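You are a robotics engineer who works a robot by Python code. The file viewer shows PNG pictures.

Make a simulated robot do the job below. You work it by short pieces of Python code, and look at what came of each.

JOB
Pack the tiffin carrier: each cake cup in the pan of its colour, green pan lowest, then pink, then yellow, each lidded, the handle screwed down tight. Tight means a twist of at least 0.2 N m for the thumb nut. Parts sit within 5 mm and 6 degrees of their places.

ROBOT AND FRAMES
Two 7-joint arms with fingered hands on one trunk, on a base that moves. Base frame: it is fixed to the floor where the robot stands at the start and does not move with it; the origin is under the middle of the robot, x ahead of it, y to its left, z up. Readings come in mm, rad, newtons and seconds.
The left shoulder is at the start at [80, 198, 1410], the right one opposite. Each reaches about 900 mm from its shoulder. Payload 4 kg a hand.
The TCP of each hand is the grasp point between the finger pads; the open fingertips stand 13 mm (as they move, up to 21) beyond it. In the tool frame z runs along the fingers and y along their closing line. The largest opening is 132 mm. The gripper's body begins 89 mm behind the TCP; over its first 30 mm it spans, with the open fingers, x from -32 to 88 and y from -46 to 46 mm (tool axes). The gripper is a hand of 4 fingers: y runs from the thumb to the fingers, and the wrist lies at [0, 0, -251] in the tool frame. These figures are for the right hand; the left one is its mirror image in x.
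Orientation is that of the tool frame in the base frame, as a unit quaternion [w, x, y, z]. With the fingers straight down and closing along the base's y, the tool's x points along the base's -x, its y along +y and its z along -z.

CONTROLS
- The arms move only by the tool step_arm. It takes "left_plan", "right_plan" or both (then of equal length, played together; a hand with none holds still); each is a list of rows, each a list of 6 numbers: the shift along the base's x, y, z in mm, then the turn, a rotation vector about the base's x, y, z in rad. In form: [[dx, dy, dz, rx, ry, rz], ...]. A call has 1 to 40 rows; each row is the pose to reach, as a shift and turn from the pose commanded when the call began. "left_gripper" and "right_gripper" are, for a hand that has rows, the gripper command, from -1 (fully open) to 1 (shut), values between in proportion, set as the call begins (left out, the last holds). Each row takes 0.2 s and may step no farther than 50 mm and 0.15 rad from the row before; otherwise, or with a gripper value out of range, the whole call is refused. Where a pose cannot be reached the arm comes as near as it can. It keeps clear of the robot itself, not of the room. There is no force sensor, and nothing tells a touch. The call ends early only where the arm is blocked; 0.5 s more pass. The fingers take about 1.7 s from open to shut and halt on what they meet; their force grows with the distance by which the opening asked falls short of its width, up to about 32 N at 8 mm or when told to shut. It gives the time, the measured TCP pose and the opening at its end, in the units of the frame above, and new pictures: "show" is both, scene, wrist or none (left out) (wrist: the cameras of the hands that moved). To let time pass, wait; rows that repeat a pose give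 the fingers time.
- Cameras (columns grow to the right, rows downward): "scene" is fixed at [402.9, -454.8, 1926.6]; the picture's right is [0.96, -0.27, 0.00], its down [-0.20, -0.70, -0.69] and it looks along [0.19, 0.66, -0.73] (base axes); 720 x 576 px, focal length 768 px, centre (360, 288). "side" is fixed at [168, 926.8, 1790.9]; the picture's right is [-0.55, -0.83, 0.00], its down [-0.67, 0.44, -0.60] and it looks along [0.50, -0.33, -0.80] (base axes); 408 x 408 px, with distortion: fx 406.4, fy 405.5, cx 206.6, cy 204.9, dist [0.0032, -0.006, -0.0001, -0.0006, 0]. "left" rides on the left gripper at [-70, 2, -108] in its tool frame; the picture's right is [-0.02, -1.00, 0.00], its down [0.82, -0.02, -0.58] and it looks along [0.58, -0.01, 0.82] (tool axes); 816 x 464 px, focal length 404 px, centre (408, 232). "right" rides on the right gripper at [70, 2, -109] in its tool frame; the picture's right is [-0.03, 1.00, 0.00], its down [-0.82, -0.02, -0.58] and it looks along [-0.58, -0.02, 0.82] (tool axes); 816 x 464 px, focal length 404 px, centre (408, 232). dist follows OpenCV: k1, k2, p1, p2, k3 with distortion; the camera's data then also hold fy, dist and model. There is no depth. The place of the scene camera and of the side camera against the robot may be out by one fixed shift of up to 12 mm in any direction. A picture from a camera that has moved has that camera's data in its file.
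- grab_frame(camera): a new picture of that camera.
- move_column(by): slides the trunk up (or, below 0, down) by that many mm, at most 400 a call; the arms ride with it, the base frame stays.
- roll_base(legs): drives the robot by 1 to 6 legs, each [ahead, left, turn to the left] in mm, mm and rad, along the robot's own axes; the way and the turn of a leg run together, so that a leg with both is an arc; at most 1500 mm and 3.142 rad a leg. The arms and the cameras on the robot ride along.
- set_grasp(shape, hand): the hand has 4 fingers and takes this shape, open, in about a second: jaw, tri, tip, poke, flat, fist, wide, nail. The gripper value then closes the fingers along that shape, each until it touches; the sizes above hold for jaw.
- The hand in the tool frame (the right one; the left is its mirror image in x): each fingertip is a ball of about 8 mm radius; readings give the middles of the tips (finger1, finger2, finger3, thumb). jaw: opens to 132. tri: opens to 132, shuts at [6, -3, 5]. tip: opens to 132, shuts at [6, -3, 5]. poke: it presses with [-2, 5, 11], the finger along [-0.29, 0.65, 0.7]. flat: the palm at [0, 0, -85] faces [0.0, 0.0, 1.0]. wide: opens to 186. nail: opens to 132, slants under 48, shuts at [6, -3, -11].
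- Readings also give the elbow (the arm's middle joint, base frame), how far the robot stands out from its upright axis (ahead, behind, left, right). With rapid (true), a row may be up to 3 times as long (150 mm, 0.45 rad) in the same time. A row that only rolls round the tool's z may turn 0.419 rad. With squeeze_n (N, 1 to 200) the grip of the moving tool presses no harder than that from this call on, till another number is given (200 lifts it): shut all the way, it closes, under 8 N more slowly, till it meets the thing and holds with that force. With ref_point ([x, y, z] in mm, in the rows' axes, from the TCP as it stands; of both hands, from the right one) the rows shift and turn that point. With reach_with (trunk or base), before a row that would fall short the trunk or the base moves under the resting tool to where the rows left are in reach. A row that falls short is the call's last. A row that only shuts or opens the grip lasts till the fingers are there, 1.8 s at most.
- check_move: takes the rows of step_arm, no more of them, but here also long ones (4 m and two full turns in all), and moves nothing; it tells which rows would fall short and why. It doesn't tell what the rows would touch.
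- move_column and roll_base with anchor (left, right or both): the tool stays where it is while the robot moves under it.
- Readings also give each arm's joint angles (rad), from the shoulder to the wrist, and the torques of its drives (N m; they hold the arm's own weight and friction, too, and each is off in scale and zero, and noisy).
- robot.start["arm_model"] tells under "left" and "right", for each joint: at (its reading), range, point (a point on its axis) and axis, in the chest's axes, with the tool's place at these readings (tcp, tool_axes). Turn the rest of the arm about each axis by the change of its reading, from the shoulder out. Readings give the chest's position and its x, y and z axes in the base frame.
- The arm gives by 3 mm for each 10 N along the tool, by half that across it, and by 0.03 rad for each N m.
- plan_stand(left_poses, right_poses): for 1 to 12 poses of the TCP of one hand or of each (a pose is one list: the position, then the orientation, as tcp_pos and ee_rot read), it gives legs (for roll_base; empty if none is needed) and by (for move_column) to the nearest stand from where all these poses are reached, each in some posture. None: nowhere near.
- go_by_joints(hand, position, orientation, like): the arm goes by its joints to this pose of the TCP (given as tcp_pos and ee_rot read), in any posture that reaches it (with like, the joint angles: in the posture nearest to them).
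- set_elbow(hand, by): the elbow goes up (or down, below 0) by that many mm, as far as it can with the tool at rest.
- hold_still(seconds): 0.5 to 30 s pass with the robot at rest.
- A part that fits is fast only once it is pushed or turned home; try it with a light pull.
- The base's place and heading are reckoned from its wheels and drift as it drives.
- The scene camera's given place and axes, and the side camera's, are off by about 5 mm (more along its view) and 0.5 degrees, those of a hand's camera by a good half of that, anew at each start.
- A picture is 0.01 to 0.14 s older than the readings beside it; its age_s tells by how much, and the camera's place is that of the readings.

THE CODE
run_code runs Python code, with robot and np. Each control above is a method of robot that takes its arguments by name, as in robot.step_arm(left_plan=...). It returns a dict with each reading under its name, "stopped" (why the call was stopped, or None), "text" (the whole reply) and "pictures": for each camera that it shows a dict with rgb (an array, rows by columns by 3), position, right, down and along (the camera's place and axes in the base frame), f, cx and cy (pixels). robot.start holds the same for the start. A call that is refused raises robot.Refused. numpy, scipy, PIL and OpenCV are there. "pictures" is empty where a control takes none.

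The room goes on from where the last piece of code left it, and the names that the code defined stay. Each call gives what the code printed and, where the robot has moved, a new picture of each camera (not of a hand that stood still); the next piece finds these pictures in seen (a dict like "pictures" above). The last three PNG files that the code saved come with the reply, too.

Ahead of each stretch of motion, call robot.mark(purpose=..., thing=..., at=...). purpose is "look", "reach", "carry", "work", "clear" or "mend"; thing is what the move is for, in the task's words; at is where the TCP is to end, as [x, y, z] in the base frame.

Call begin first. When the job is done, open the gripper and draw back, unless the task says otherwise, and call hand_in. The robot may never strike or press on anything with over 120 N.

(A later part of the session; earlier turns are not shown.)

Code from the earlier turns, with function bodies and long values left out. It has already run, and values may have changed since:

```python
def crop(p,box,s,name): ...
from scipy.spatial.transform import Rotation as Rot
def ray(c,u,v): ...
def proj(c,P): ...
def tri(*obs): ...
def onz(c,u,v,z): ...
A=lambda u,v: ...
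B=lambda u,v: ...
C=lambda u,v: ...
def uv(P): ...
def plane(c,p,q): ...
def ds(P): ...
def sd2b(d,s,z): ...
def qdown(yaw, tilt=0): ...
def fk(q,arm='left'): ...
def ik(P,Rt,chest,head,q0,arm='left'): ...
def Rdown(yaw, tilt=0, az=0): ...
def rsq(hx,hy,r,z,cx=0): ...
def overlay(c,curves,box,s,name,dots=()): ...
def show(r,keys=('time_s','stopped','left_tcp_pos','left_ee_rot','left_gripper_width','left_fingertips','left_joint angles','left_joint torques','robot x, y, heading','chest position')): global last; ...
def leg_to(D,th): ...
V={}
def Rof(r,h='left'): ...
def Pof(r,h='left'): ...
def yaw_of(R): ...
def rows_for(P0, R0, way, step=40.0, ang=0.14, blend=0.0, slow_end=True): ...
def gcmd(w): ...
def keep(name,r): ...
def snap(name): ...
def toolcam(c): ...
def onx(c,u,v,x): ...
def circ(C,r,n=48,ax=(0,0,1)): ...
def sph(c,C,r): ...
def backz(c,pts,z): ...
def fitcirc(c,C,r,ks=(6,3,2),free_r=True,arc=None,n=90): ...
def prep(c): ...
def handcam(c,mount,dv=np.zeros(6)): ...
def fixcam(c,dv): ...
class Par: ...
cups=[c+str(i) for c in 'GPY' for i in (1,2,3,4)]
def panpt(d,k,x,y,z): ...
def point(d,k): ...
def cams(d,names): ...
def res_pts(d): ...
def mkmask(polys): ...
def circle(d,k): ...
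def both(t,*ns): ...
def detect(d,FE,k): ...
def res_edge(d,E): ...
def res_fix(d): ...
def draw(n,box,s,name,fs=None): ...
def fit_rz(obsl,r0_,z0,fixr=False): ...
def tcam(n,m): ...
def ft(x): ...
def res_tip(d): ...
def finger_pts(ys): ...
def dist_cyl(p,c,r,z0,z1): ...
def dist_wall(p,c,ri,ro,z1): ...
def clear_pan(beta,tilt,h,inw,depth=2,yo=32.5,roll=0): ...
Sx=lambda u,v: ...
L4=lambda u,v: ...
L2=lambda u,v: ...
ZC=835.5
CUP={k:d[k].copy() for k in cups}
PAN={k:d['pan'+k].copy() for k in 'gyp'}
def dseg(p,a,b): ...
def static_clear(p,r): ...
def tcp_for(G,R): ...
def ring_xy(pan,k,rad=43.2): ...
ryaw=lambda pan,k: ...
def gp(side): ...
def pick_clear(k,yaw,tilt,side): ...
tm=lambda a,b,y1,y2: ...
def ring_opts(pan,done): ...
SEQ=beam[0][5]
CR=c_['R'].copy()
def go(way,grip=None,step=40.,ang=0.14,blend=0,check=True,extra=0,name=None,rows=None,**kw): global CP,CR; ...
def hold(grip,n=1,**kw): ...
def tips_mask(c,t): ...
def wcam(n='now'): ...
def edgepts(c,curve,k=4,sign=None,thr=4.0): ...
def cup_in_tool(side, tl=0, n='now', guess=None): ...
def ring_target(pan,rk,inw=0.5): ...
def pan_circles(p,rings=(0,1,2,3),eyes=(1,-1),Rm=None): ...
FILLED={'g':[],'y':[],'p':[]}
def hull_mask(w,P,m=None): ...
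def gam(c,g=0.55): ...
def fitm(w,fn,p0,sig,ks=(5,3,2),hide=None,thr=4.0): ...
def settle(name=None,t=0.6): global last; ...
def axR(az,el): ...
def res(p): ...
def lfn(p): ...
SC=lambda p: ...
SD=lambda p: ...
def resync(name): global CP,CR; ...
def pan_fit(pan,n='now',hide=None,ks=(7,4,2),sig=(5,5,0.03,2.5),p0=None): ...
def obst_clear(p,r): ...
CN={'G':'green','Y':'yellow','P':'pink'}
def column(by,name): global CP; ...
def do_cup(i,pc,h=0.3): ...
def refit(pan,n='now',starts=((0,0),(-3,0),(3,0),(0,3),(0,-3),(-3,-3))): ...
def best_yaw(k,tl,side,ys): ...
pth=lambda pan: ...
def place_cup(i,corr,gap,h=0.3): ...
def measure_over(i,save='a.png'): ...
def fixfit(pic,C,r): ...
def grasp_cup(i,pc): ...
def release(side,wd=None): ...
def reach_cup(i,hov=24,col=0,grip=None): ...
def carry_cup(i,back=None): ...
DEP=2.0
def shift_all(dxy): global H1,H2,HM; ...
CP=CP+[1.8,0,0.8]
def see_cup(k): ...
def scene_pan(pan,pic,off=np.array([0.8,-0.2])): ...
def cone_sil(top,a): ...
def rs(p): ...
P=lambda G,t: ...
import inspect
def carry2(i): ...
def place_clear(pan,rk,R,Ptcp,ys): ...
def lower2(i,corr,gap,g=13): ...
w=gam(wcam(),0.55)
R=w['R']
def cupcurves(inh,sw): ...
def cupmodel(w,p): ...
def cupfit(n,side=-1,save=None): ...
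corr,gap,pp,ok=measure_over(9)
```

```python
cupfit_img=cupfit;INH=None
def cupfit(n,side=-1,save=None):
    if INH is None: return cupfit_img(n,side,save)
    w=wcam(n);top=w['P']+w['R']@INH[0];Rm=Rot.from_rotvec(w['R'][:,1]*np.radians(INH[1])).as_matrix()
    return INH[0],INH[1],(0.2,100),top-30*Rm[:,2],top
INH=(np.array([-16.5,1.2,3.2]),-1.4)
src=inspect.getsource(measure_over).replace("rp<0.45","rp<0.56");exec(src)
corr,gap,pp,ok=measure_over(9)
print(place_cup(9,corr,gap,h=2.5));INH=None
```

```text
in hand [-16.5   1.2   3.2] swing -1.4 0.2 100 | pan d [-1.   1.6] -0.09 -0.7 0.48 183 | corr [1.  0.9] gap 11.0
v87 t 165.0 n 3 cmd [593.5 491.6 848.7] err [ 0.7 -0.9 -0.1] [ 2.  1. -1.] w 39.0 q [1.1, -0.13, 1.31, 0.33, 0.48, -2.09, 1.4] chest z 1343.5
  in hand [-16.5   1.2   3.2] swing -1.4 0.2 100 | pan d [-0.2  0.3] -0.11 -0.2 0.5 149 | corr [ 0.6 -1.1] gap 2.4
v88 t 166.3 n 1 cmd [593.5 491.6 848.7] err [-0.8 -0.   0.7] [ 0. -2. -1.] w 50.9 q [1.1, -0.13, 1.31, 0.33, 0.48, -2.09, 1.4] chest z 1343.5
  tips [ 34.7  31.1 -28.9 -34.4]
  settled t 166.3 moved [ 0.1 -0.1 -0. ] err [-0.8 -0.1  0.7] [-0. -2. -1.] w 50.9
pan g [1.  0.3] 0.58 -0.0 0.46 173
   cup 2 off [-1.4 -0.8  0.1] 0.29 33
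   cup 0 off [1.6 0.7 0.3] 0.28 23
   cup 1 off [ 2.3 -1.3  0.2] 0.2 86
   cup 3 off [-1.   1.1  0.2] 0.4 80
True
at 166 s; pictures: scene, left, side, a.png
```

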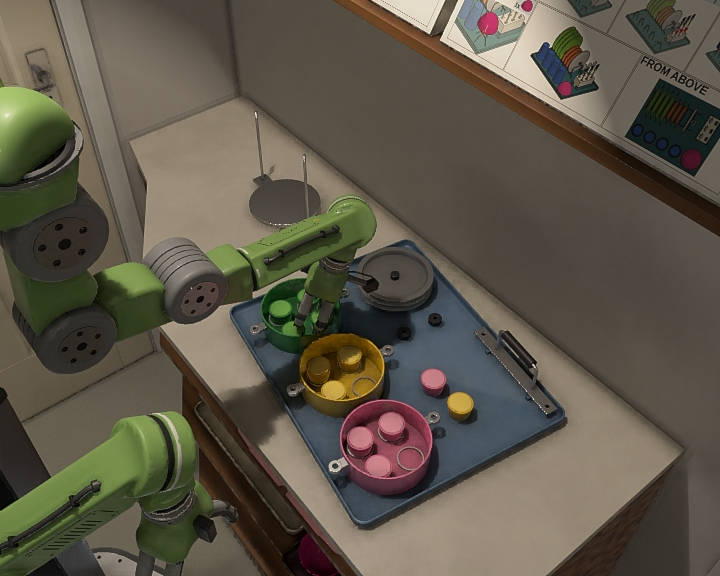

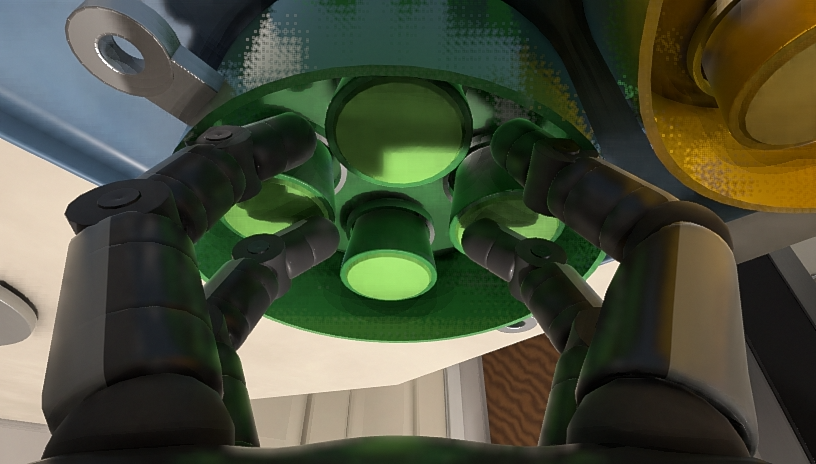

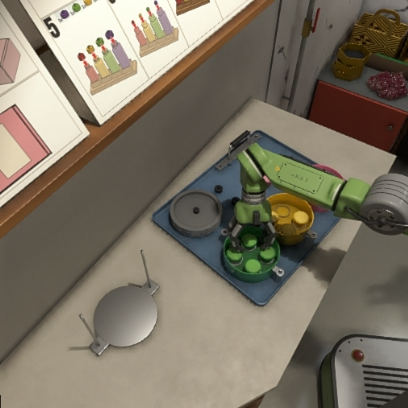

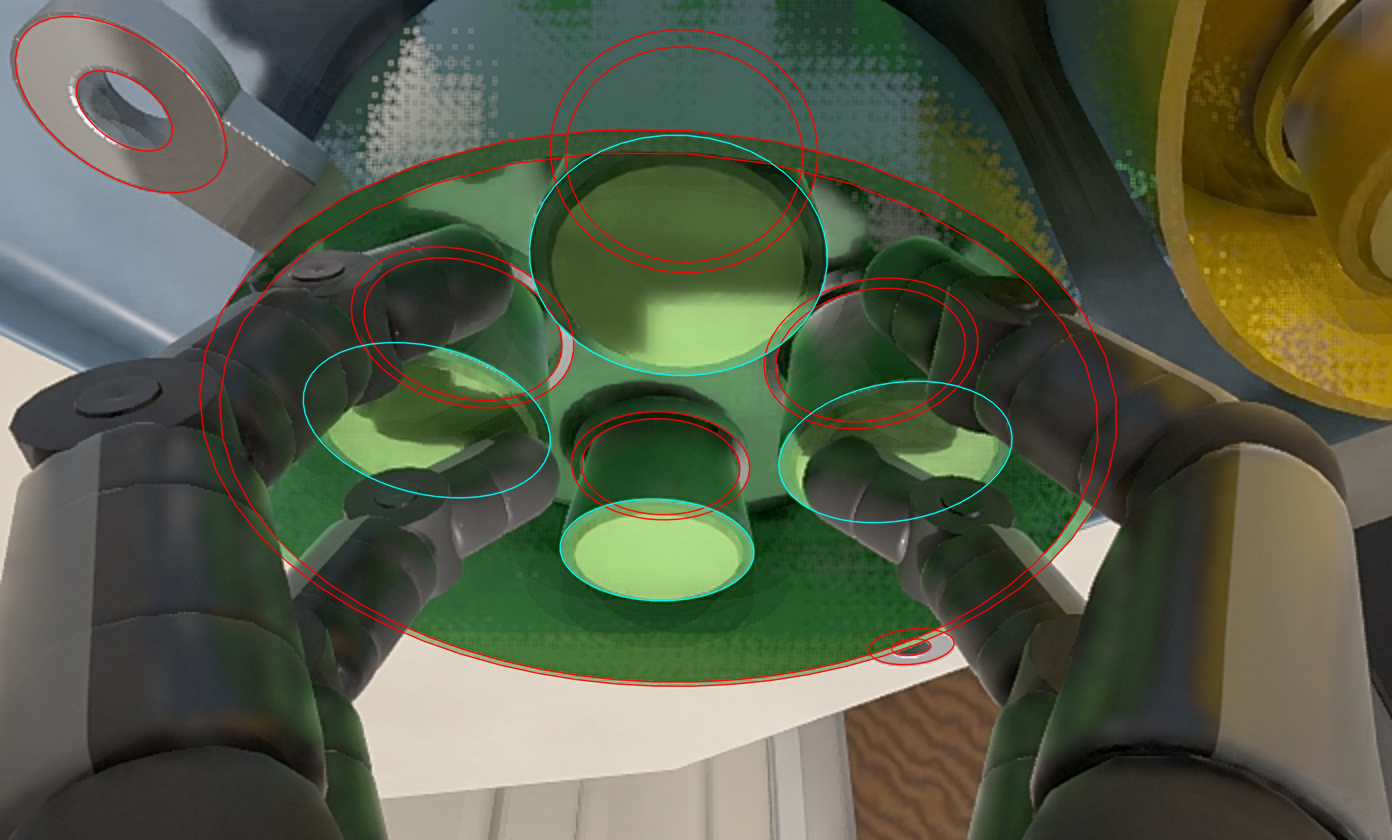

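```python
cups_all=cups
def pick_clear2(k,yaw,tilt,side,others):
    F=finger_pts([35]*4);R=Rdown(yaw,tilt,yaw);p=(F[:,:3]-gp(side))@R.T+np.r_[CUP[k],ZC-2.5]
    ps=np.concatenate([p+[0,0,z] for z in(0,10,20,30,40,50)]);r=np.tile(F[:,3],6)
    return round(static_clear(ps,r),1),[round((dist_cyl(ps,CUP[j],22.5,800,ZC)-r).min(),1) for j in others]
def reach_txt(P,R):
    c=robot.check_move(left_plan=[[float(v) for v in np.r_[0,0,60,0,0,0]],[float(v) for v in np.r_[P-CP+[0,0,50],Rot.from_matrix(R@CR.T).as_rotvec()]],[float(v) for v in np.r_[P-CP,Rot.from_matrix(R@CR.T).as_rotvec()]]]);return c['text'][:150]
for k,oth in(('P2',['Y3']),('Y3',[])):
    for y in(80,100,120,135,150):
        R=Rdown(y,17,y);P=np.r_[CUP[k],ZC-2]-R@gp(-1);print(k,y,pick_clear2(k,y,17,-1,oth),reach_txt(P,R))
```

```text
P2 80 (np.float64(26.9), [np.float64(23.5)]) every row is in reach
left fingertips at the last pose, as now bent (base frame): [[797.0, 286.0, 833.0], [799.0, 320.0, 845.0], [740.0, 330.0, 845.0]
P2 100 (np.float64(22.3), [np.float64(37.2)]) every row is in reach
left fingertips at the last pose, as now bent (base frame): [[797.0, 298.0, 833.0], [787.0, 331.0, 845.0], [728.0, 320.0, 845.0]
P2 120 (np.float64(26.5), [np.float64(40.4)]) every row is in reach
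left fingertips at the last pose, as now bent (base frame): [[793.0, 309.0, 833.0], [772.0, 337.0, 845.0], [720.0, 307.0, 845.0]
P2 135 (np.float64(29.8), [np.float64(30.9)]) every row is in reach
left fingertips at the last pose, as now bent (base frame): [[787.0, 316.0, 833.0], [760.0, 338.0, 845.0], [718.0, 295.0, 845.0]
P2 150 (np.float64(22.6), [np.float64(21.3)]) every row is in reach
left fingertips at the last pose, as now bent (base frame): [[780.0, 322.0, 833.0], [748.0, 336.0, 845.0], [718.0, 284.0, 845.0]
Y3 80 (np.float64(8.1), []) every row is in reach
left fingertips at the last pose, as now bent (base frame): [[824.0, 224.0, 833.0], [826.0, 258.0, 845.0], [767.0, 269.0, 845.0]
Y3 100 (np.float64(-0.5), []) every row is in reach
left fingertips at the last pose, as now bent (base frame): [[824.0, 236.0, 833.0], [814.0, 269.0, 845.0], [755.0, 259.0, 845.0]
Y3 120 (np.float64(1.4), []) every row is in reach
left fingertips at the last pose, as now bent (base frame): [[820.0, 248.0, 833.0], [799.0, 275.0, 845.0], [747.0, 245.0, 845.0]
Y3 135 (np.float64(-0.3), []) every row is in reach
left fingertips at the last pose, as now bent (base frame): [[814.0, 255.0, 833.0], [787.0, 276.0, 845.0], [745.0, 234.0, 845.0]
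Y3 150 (np.float64(-9.1), []) left hand would fall short: row 3 (row 3: the arm is stretched; short by 13.0 mm and 0.0 rad; the last pose is in reach with the trunk moved by -50.0
at 166 s; pictures: scene, side
```

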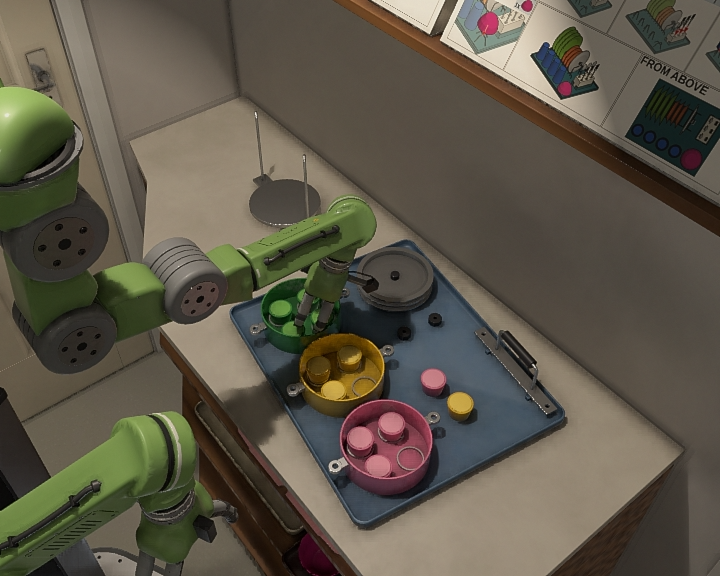

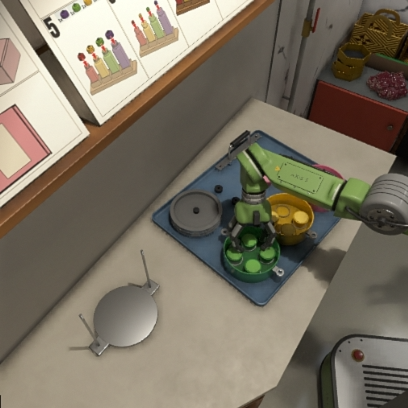

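```python
pc,ok=reach_cup(10,grip=gcmd(55));print(ok)
```

```text
P2_hov t 168.7 n 9 cmd [752.5 303.5 867.6] err [-0.6  1.2 -2.7] [ 2.  6. -0.] w 55.5 q [0.65, 0.58, 0.72, 0.15, 0.49, -2.05, 1.53] chest z 1335.0
  settled t 168.7 moved [0. 0. 0.] err [-0.6  1.2 -2.7] [ 2.  6. -0.] w 55.5
  cup d [-1.1  1.1 -0. ] 0.23 103
True
at 169 s; pictures: scene, left, side, b.png
```

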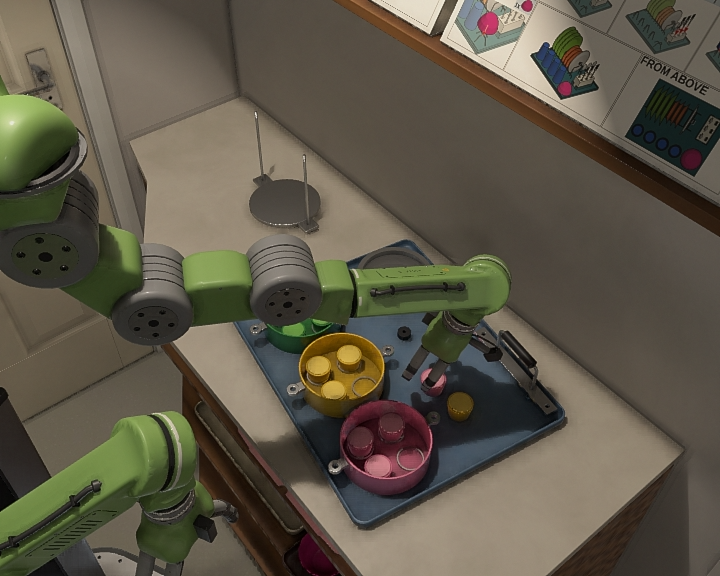

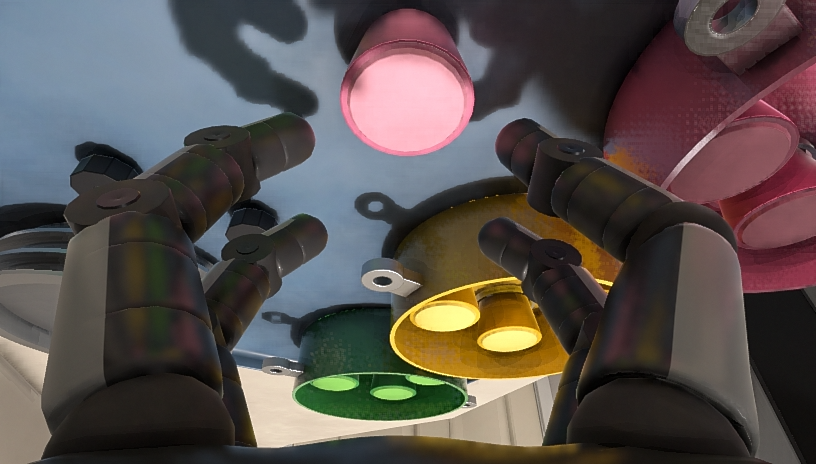

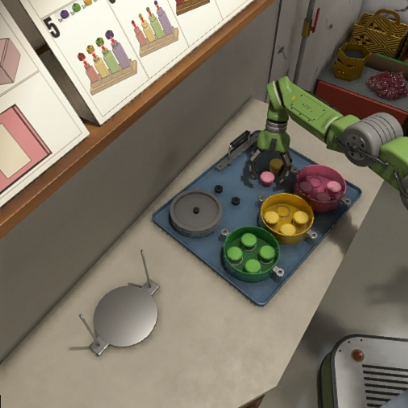

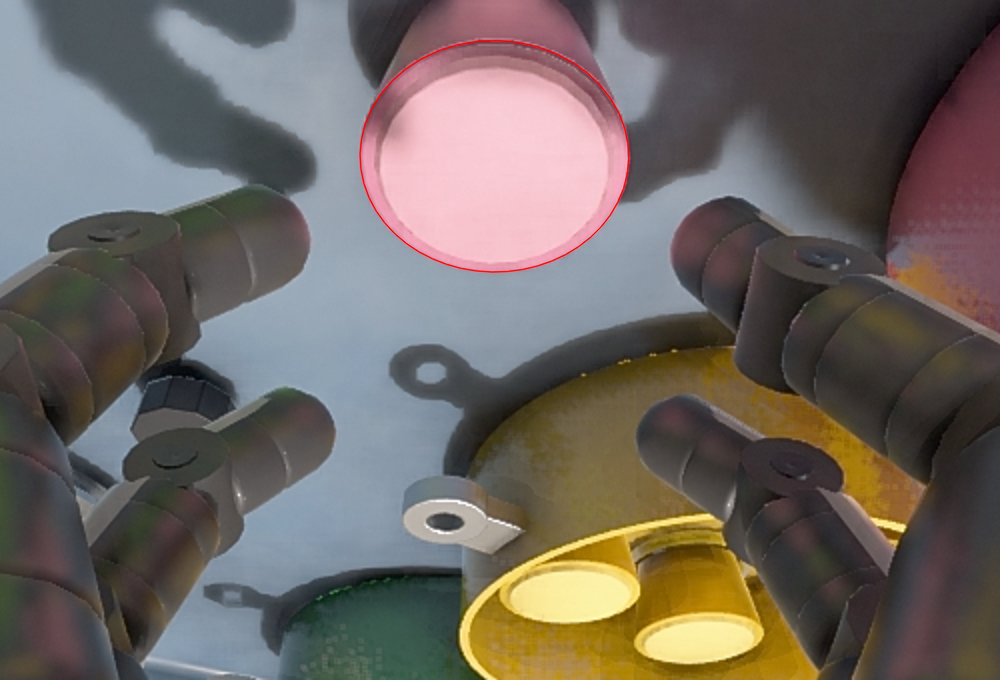

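```python
grasp_cup(10,pc)
f0=cupfit_img('P2_grip',-1);print(f0[:3])
carry2(10)
corr,gap,pp,ok=measure_over(10);print(ok)
```

```text
v90 t 169.6 n 3 cmd [752.2 303.6 844.9] err [-1.5  0.1  0.1] [1. 4. 1.] w 55.5 q [0.65, 0.6, 0.64, 0.16, 0.46, -1.98, 1.51] chest z 1335.0
  cup - pinch [ 0.4 -0.  -1.7] (0.19, 127)
v91 t 170.4 n 1 cmd [752.5 303.5 843.5] err [ 0.5  0.9 -1.2] [1. 2. 1.] w 55.5 q [0.65, 0.61, 0.62, 0.16, 0.45, -1.97, 1.5] chest z 1335.0
P2_grip t 171.7 n 1 cmd [752.5 303.5 843.5] err [ 0.5  1.  -1.3] [1. 2. 1.] w 36.3 q [0.65, 0.61, 0.62, 0.16, 0.45, -1.97, 1.5] chest z 1335.0
  tips [ 28.1  16.1 -15.6 -27. ]
(array([-16.8,   0.2,   2.3]), np.float64(0.1), (0.25, 101))
P2_high t 173.6 n 7 cmd [663.2 172.9 907.1] err [-0.6 -1.3 -1.5] [ 1. -1. -0.] w 38.2 q [0.41, 0.18, 1.33, 0.03, 0.78, -2.3, 2.2] chest z 1333.9
  settled t 173.6 moved [0. 0. 0.] err [-0.6 -1.3 -1.5] [ 1. -1. -0.] w 38.2
  in hand [-17.    0.5   2.4] swing -0.3 0.25 99 | pan d [-1.  -0.3] 0.05 0.1 0.18 165 | corr [ 0.7 -0.2] gap 59.7
True
at 174 s; pictures: scene, left, side, a.png
```

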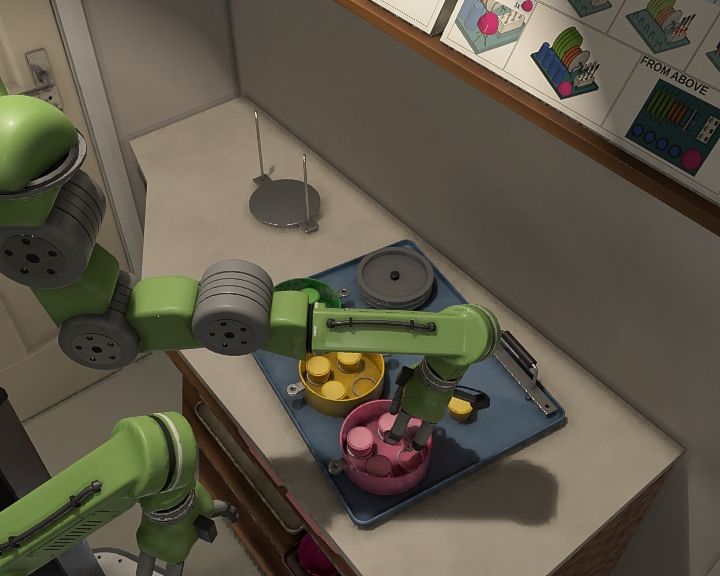

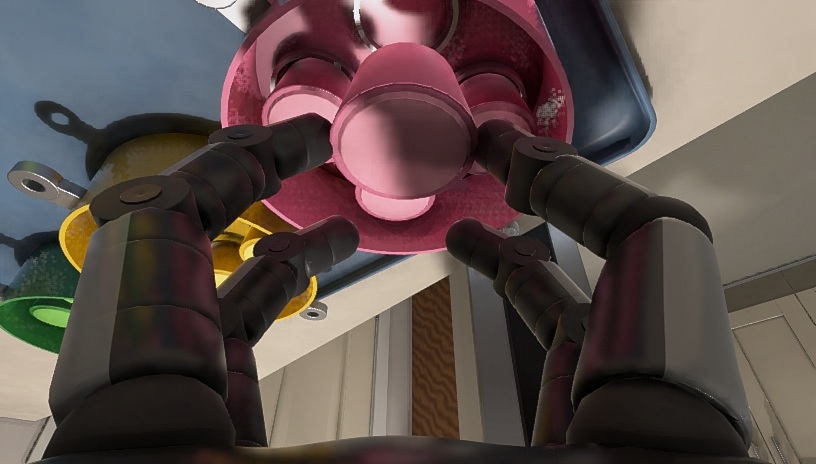

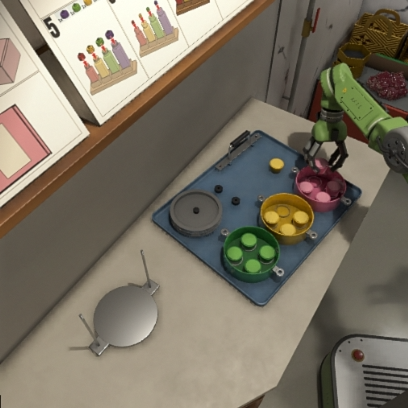

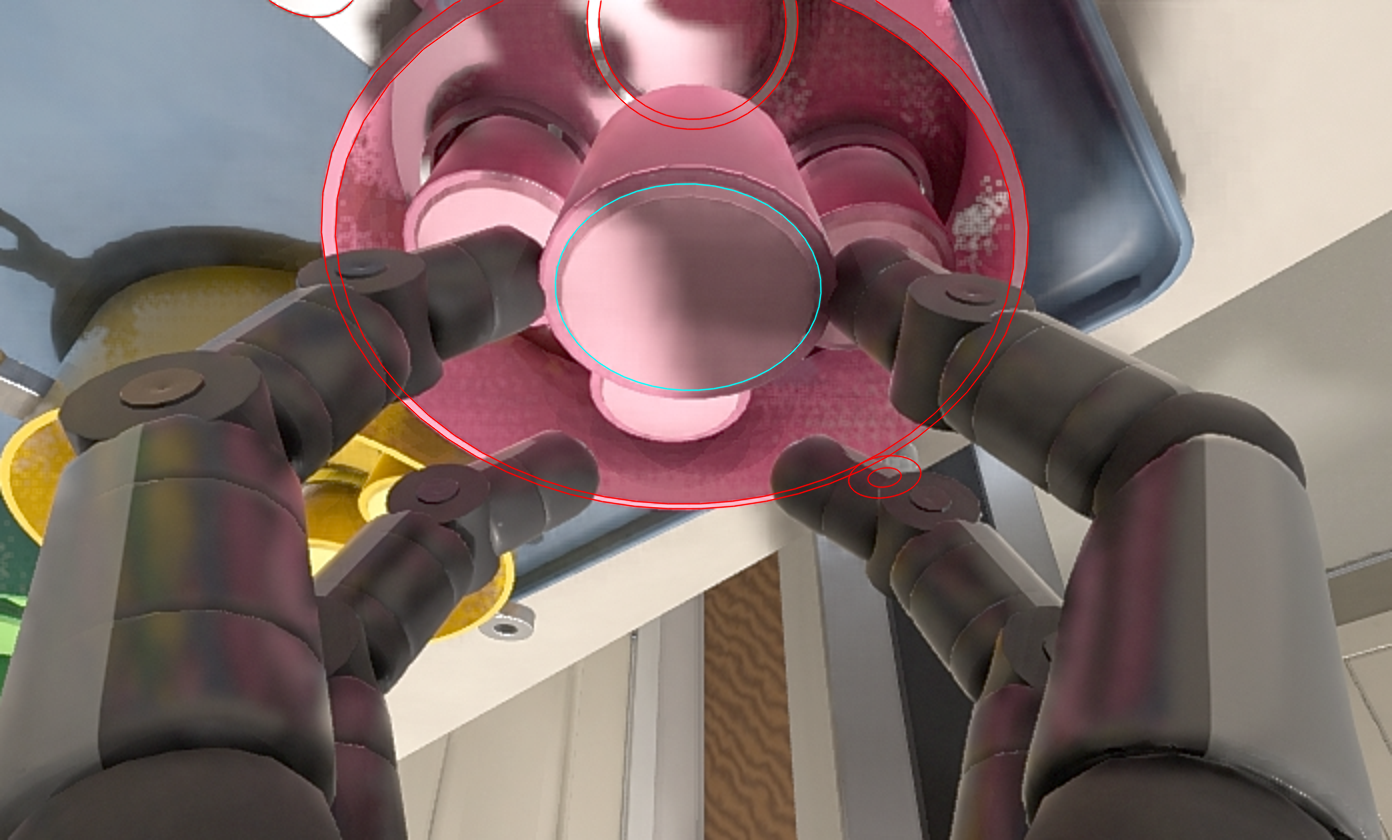

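```python
def seat(i,corr,gap,h=3.0):
    global INH
    k,y,tl,side,rk,ry,_=SEQ[i];pan=k[0].lower();err=V['now']['P0']-CP
    f=cupfit_img('now',side);INH=(f[0],f[1])
    dxy=corr+0.5*err[:2]+CR[:2,0]*0.6;dz=-(gap-h)+0.5*err[2]
    rows=[[float(v) for v in np.r_[dxy,z,0,0,0]] for z in(-10,-28,dz+12,dz+4,dz)]
    go(None,rows=rows,name=k+'_in');settle()
    corr,gap,pp,ok=measure_over(i)
    if ok and(2.0<=np.linalg.norm(corr)<4 or gap>h+1.5):
        go([(CP+np.r_[0.8*corr,min(0,h-gap)],CR)],step=5);corr,gap,pp,ok=measure_over(i)
    INH=None
    if not(ok and np.linalg.norm(corr)<2.3 and gap<h+1.6): print('NOT RELEASED');return False
    robot.mark(purpose='clear',thing=CN[k[0]]+' cake cup',at=list(CP+[0,0,35]))
    rel=release(side);FILLED[pan].append(rk);settle();pp=refit(pan);PAN[pan]=0.5*(PAN[pan]+pp[:3])
    return rel
print(seat(10,corr,gap))
```

```text
P2_in t 175.1 n 5 cmd [663.  172.3 849.7] err [-1.9  0.1  0.3] [-3.  1. -0.] w 35.5 q [0.41, 0.2, 1.14, 0.09, 0.68, -2.14, 2.11] chest z 1333.9
  settled t 175.1 moved [0. 0. 0.] err [-1.9  0.1  0.3] [-3.  1. -0.] w 35.5
  in hand [-17.    0.5   2.4] swing -0.3 0.2 100 | pan d [-1.8 -0.3] -0.02 0.5 0.44 145 | corr [ 1.2 -0.9] gap 3.7
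v95 t 176.5 n 1 cmd [663.  172.3 849.7] err [-2.5  0.1  0.7] [-2. -1. -1.] w 50.3 q [0.41, 0.2, 1.15, 0.09, 0.68, -2.14, 2.11] chest z 1335.5
  tips [ 31.8  32.9 -33.  -32.9]
  settled t 176.5 moved [0. 0. 0.] err [-2.5  0.1  0.7] [-2. -1. -1.] w 50.3
pan p [-2.2 -0.1] 0.11 0.4 0.4 161
   cup 2 off [-1.3 -0.5  0.2] 0.16 48
   cup 0 off [-0.  -2.1  0.4] 0.18 37
   cup 1 off [ 0.8 -1.   0.3] 0.15 83
   cup 3 off [-1.7  1.1 -0.1] 0.39 74
True
at 177 s; pictures: scene, left, side, a.png
```

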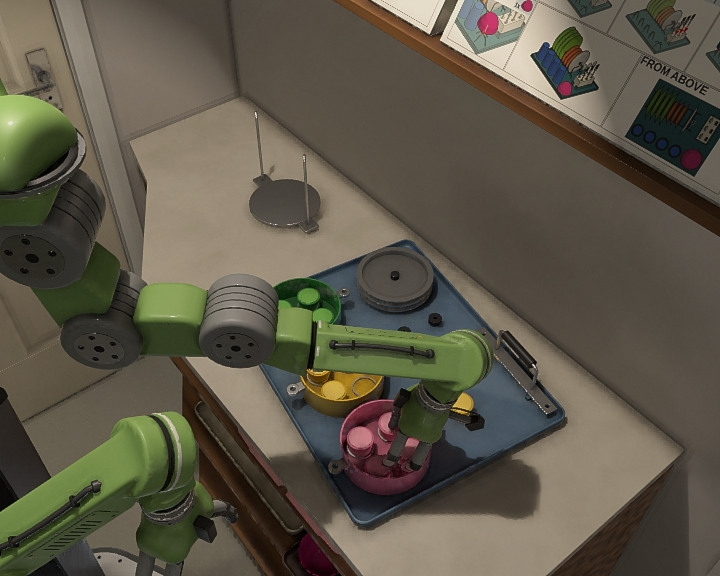

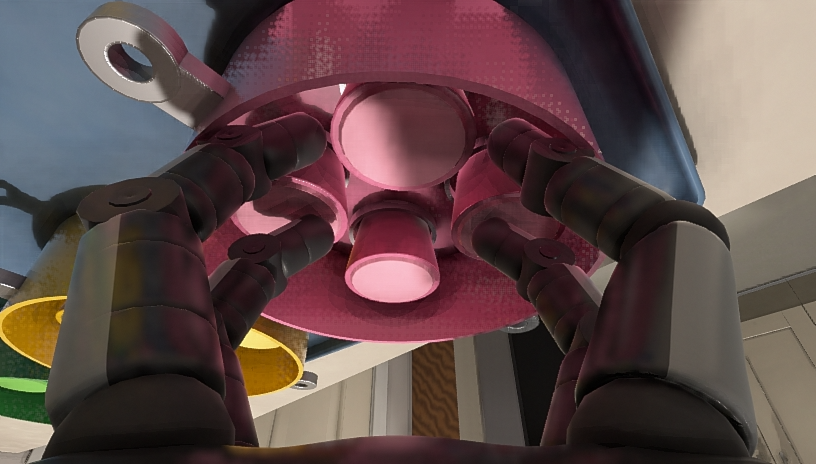

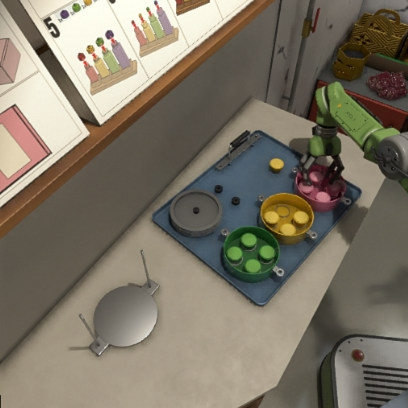

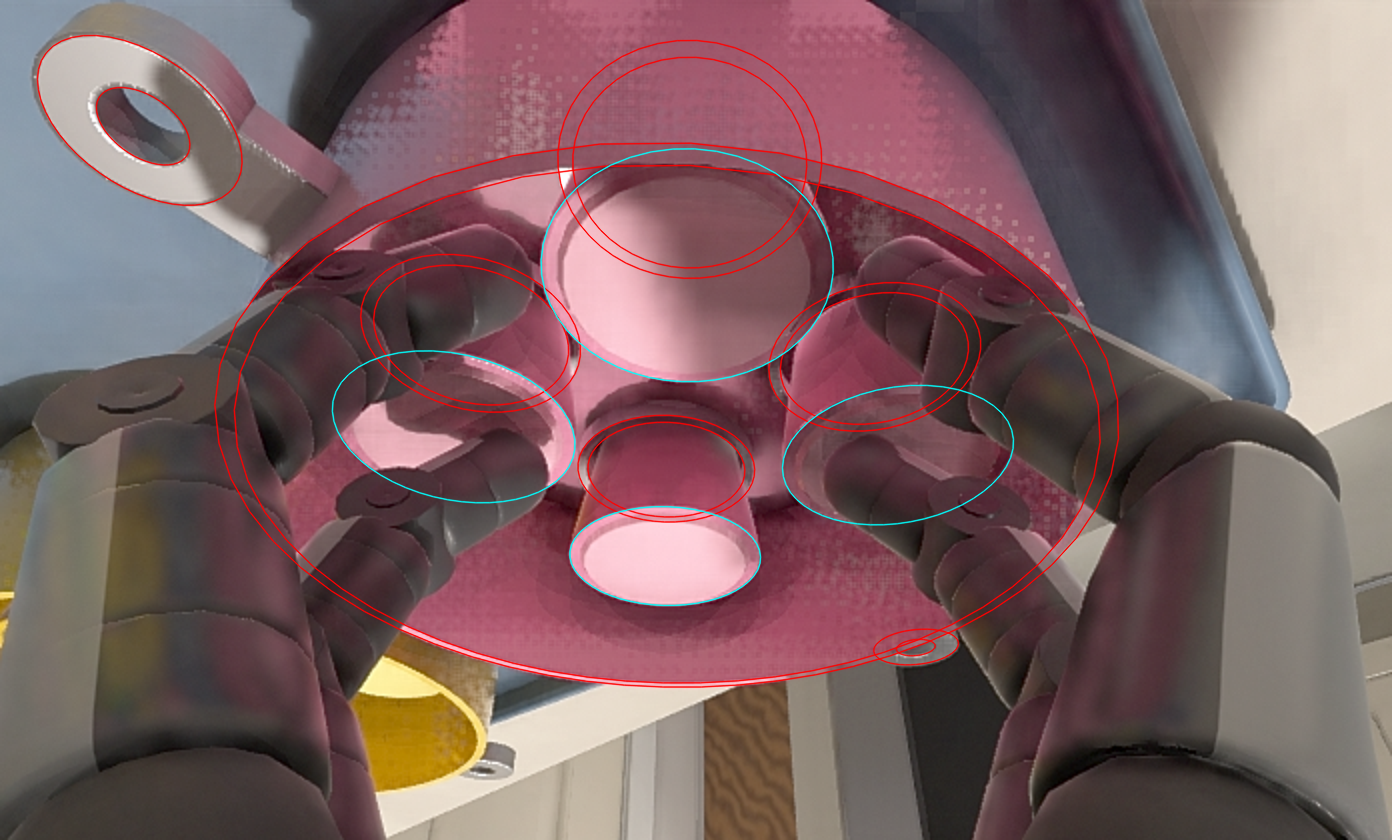

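```python
pc,ok=reach_cup(11,grip=gcmd(55));print(ok)
```

```text
Y3_hov t 179.2 n 11 cmd [792.6 246.6 867.6] err [-1.2  0.1 -0.7] [ 1. -1. -4.] w 55.7 q [0.5, 0.47, 0.66, 0.45, 0.33, -1.94, 0.69] chest z 1334.6
  settled t 179.2 moved [0. 0. 0.] err [-1.2  0.1 -0.7] [ 1. -1. -4.] w 55.7
  cup d [-0.4  0.9 -0.3] 0.24 113
True
at 179 s; pictures: scene, left, side, b.png
```

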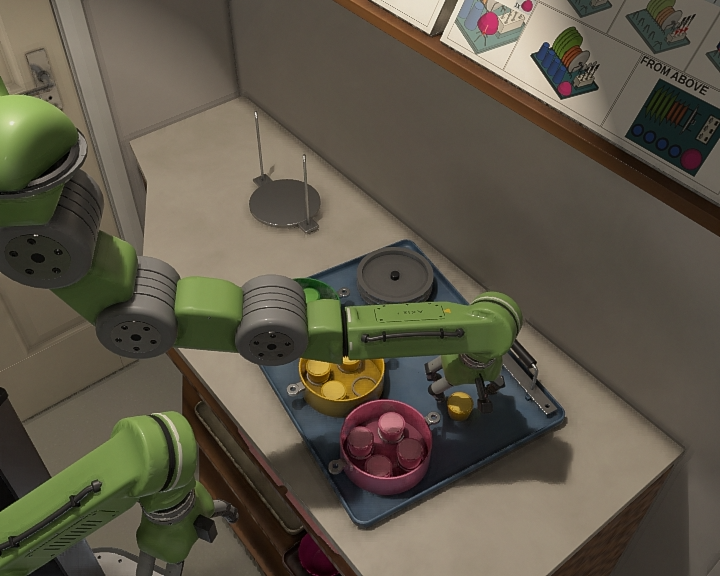

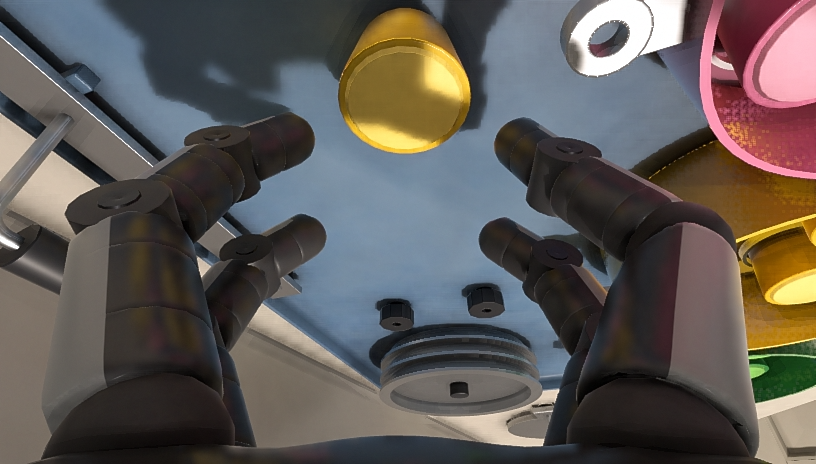

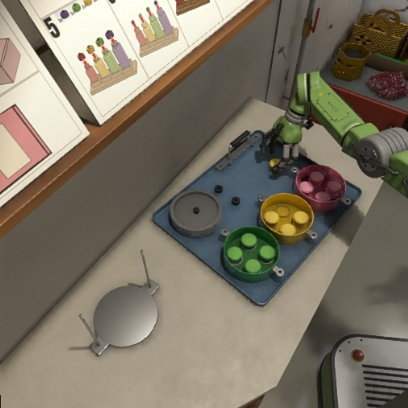

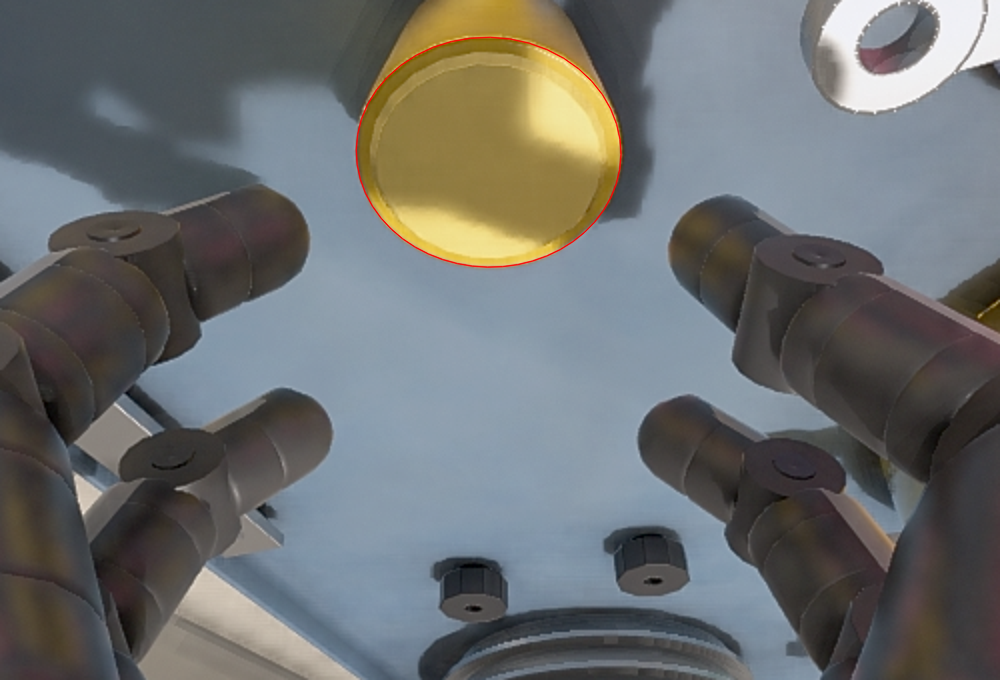

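```python
grasp_cup(11,pc)
print(cupfit_img('Y3_grip',-1)[:3])
carry2(11)
corr,gap,pp,ok=measure_over(11);print(ok)
```

```text
v97 t 180.2 n 3 cmd [793.  247.1 843.8] err [-1.3 -1.5 -0.8] [ 2. -0. -1.] w 55.7 q [0.5, 0.5, 0.58, 0.43, 0.29, -1.86, 0.67] chest z 1334.6
  cup - pinch [ 1.3  1.1 -0.5] (0.22, 133)
Y3_grip t 181.5 n 1 cmd [793.  247.1 843.8] err [-1.2 -1.6 -0.9] [ 2. -0. -1.] w 36.6 q [0.5, 0.5, 0.58, 0.43, 0.29, -1.86, 0.67] chest z 1334.6
  tips [ 27.9  16.6 -17.1 -27.7]
(array([-16.4,   0.5,   3.7]), np.float64(-0.4), (0.24, 100))
Y3_high t 184.4 n 11 cmd [631.5 332.6 907.1] err [1.1 0.9 0.5] [ 3.  5. -1.] w 38.8 q [0.73, -0.15, 1.51, 0.27, 0.76, -2.41, 1.92] chest z 1334.3
  settled t 184.4 moved [0. 0. 0.] err [1.1 0.9 0.5] [ 3.  5. -1.] w 38.8
  in hand [-16.5   0.9   4.9] swing -2.7 0.34 109 | pan d [-0.5  1. ] 0.05 -0.1 0.18 163 | corr [-0.2 -1.8] gap 59.7
True
at 184 s; pictures: scene, left, side, a.png
```

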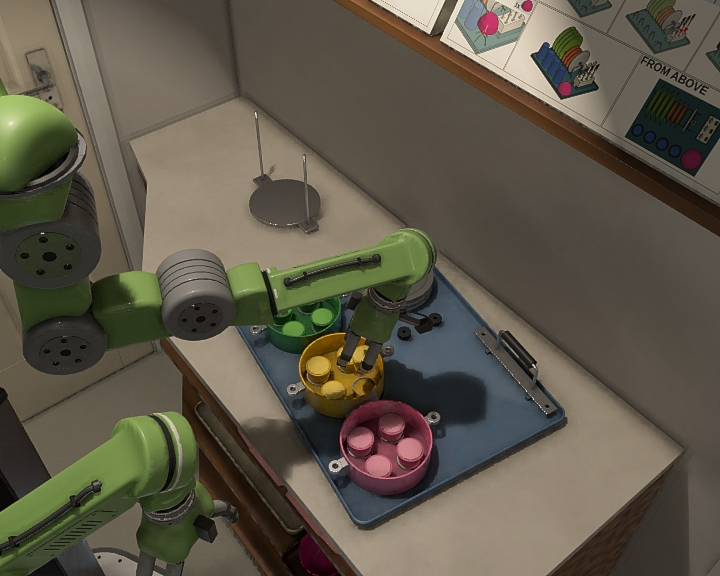

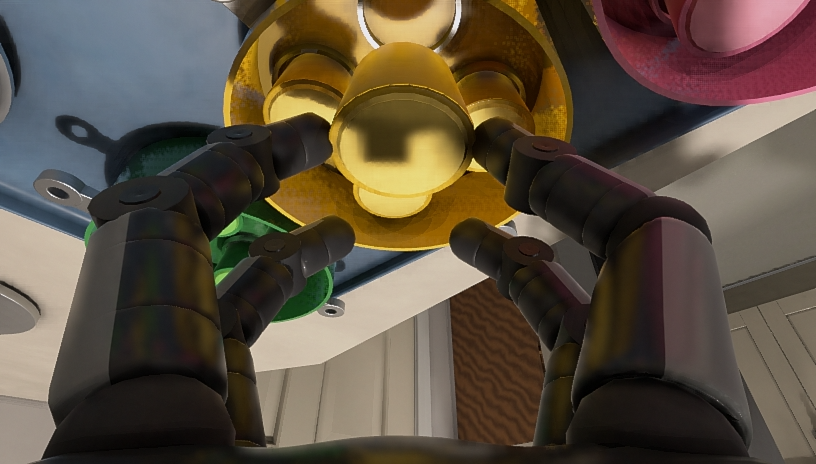

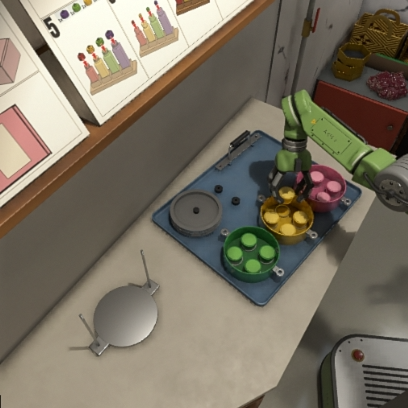

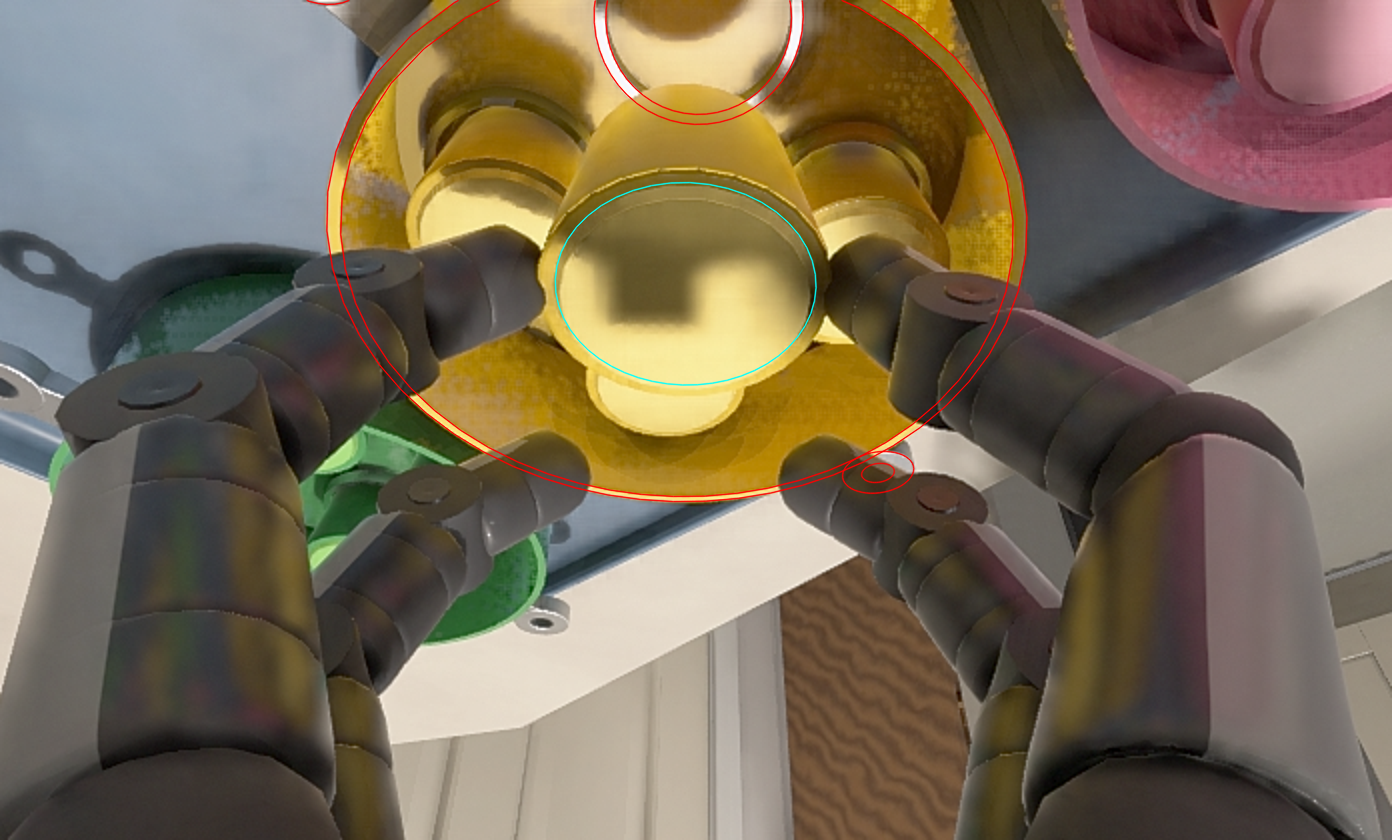

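```python
print(seat(11,corr,gap,h=2.6))
```

```text
Y3_in t 185.9 n 5 cmd [631.4 331.5 850.3] err [-1.9 -0.7 -0.1] [-0. -0. -2.] w 38.3 q [0.73, -0.14, 1.34, 0.33, 0.64, -2.23, 1.82] chest z 1331.9
  settled t 185.9 moved [0. 0. 0.] err [-1.9 -0.7 -0.1] [-0. -0. -2.] w 38.3
  in hand [-16.5   0.9   4.9] swing -2.7 0.2 100 | pan d [-0.9  1.1] 0.06 -0.5 0.45 165 | corr [2.5 1.1] gap 2.6
v101 t 186.6 n 1 cmd [633.4 332.4 850.2] err [-1.9 -0.6 -0.7] [-1. -1. -1.] w 37.0 q [0.73, -0.13, 1.33, 0.33, 0.64, -2.23, 1.81] chest z 1331.9
  in hand [-16.5   0.9   4.9] swing -2.7 0.2 100 | pan d [-0.8  0.9] -0.04 0.1 0.56 133 | corr [ 0.6 -0.2] gap 1.4
NOT RELEASED
False
at 187 s; pictures: scene, left, side, a.png
```

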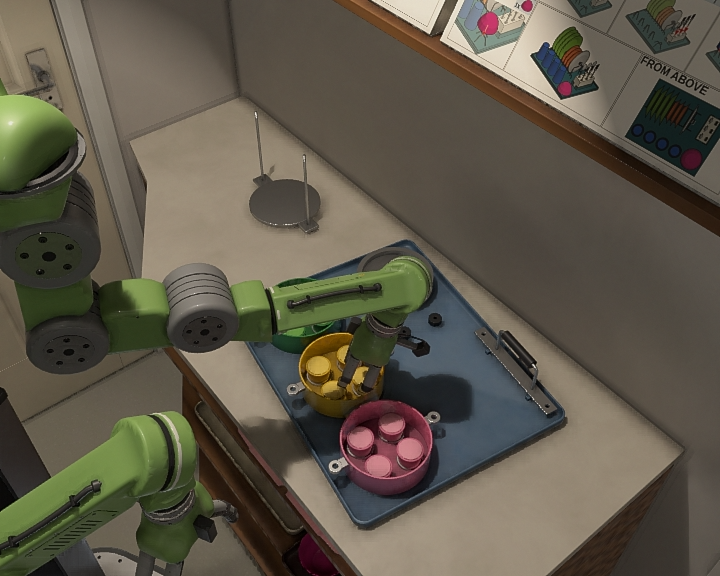

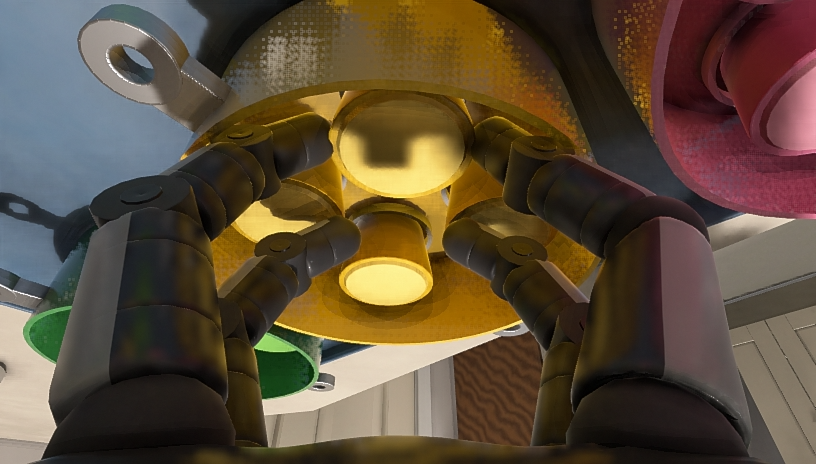

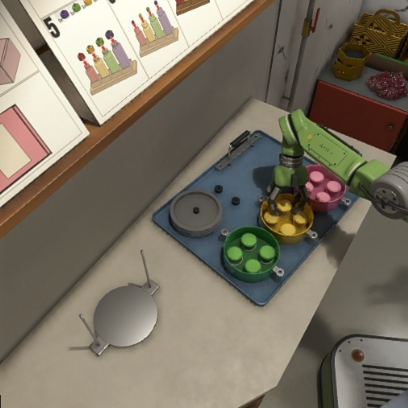

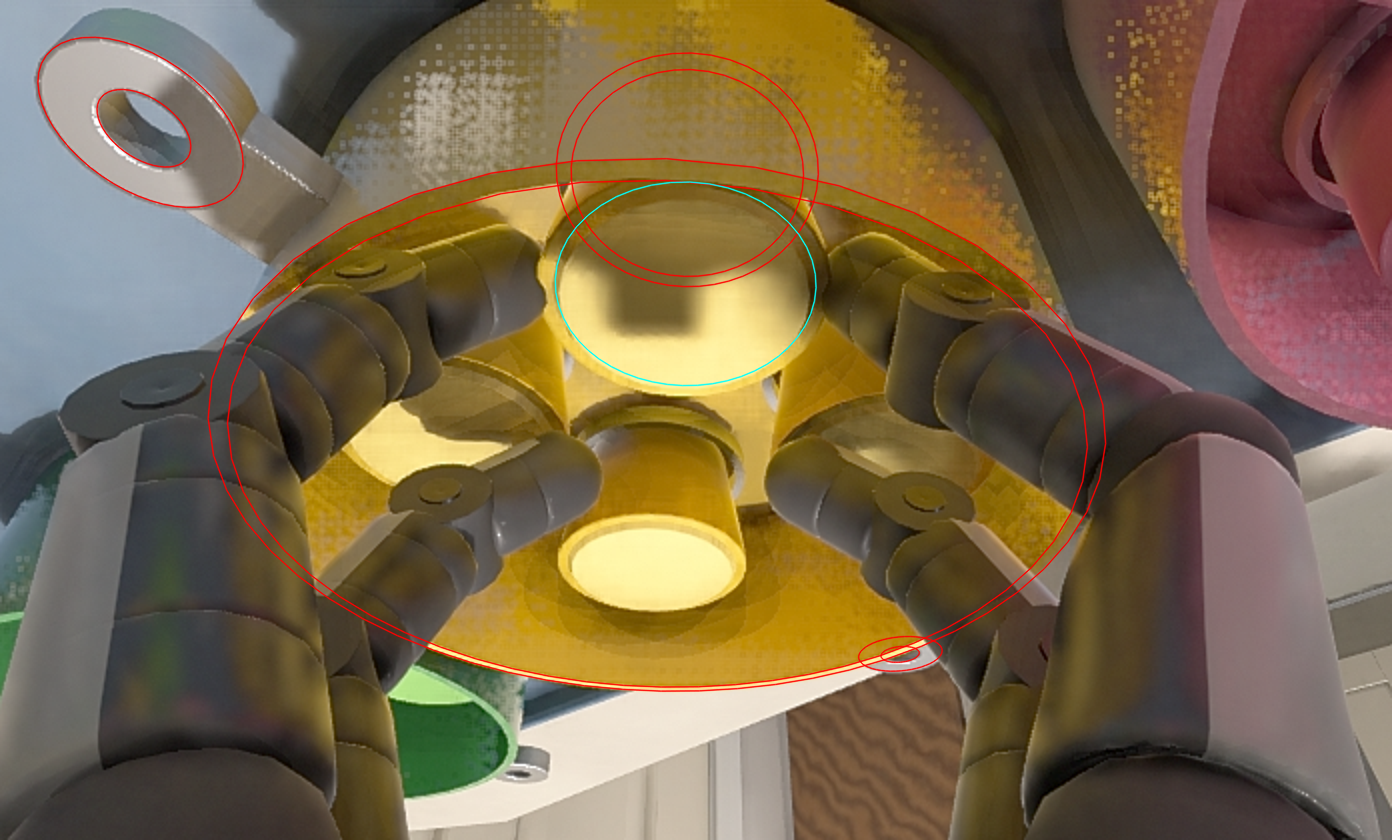

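```python
robot.mark(purpose='clear',thing='yellow cake cup',at=list(CP+[0,0,35]))
print(release(-1));FILLED['y'].append(3);settle();pp=refit('y');print(pp)
```

```text
v102 t 187.8 n 1 cmd [633.4 332.4 850.2] err [-2.  -0.7 -0.4] [-1. -2. -1.] w 52.3 q [0.73, -0.13, 1.33, 0.33, 0.64, -2.23, 1.81] chest z 1331.9
  tips [ 33.3  32.8 -33.7 -34.7]
True
  settled t 187.8 moved [0. 0. 0.] err [-2.  -0.7 -0.4] [-1. -2. -1.] w 52.3
pan y [ 0.7 -1.5] -0.05 -0.0 0.42 153
   cup 2 off [ 0.2 -0.2  0.1] 0.19 48
   cup 0 off [ 0.6 -2.6  0.7] 0.34 34
   cup 1 off [0.3 0.2 0.2] 0.18 87
   cup 3 off [-0.1  1.2 -0.2] 0.34 82
[611.5 346.4   0.2  -0. ]
at 188 s; pictures: scene, left, side, a.png
```

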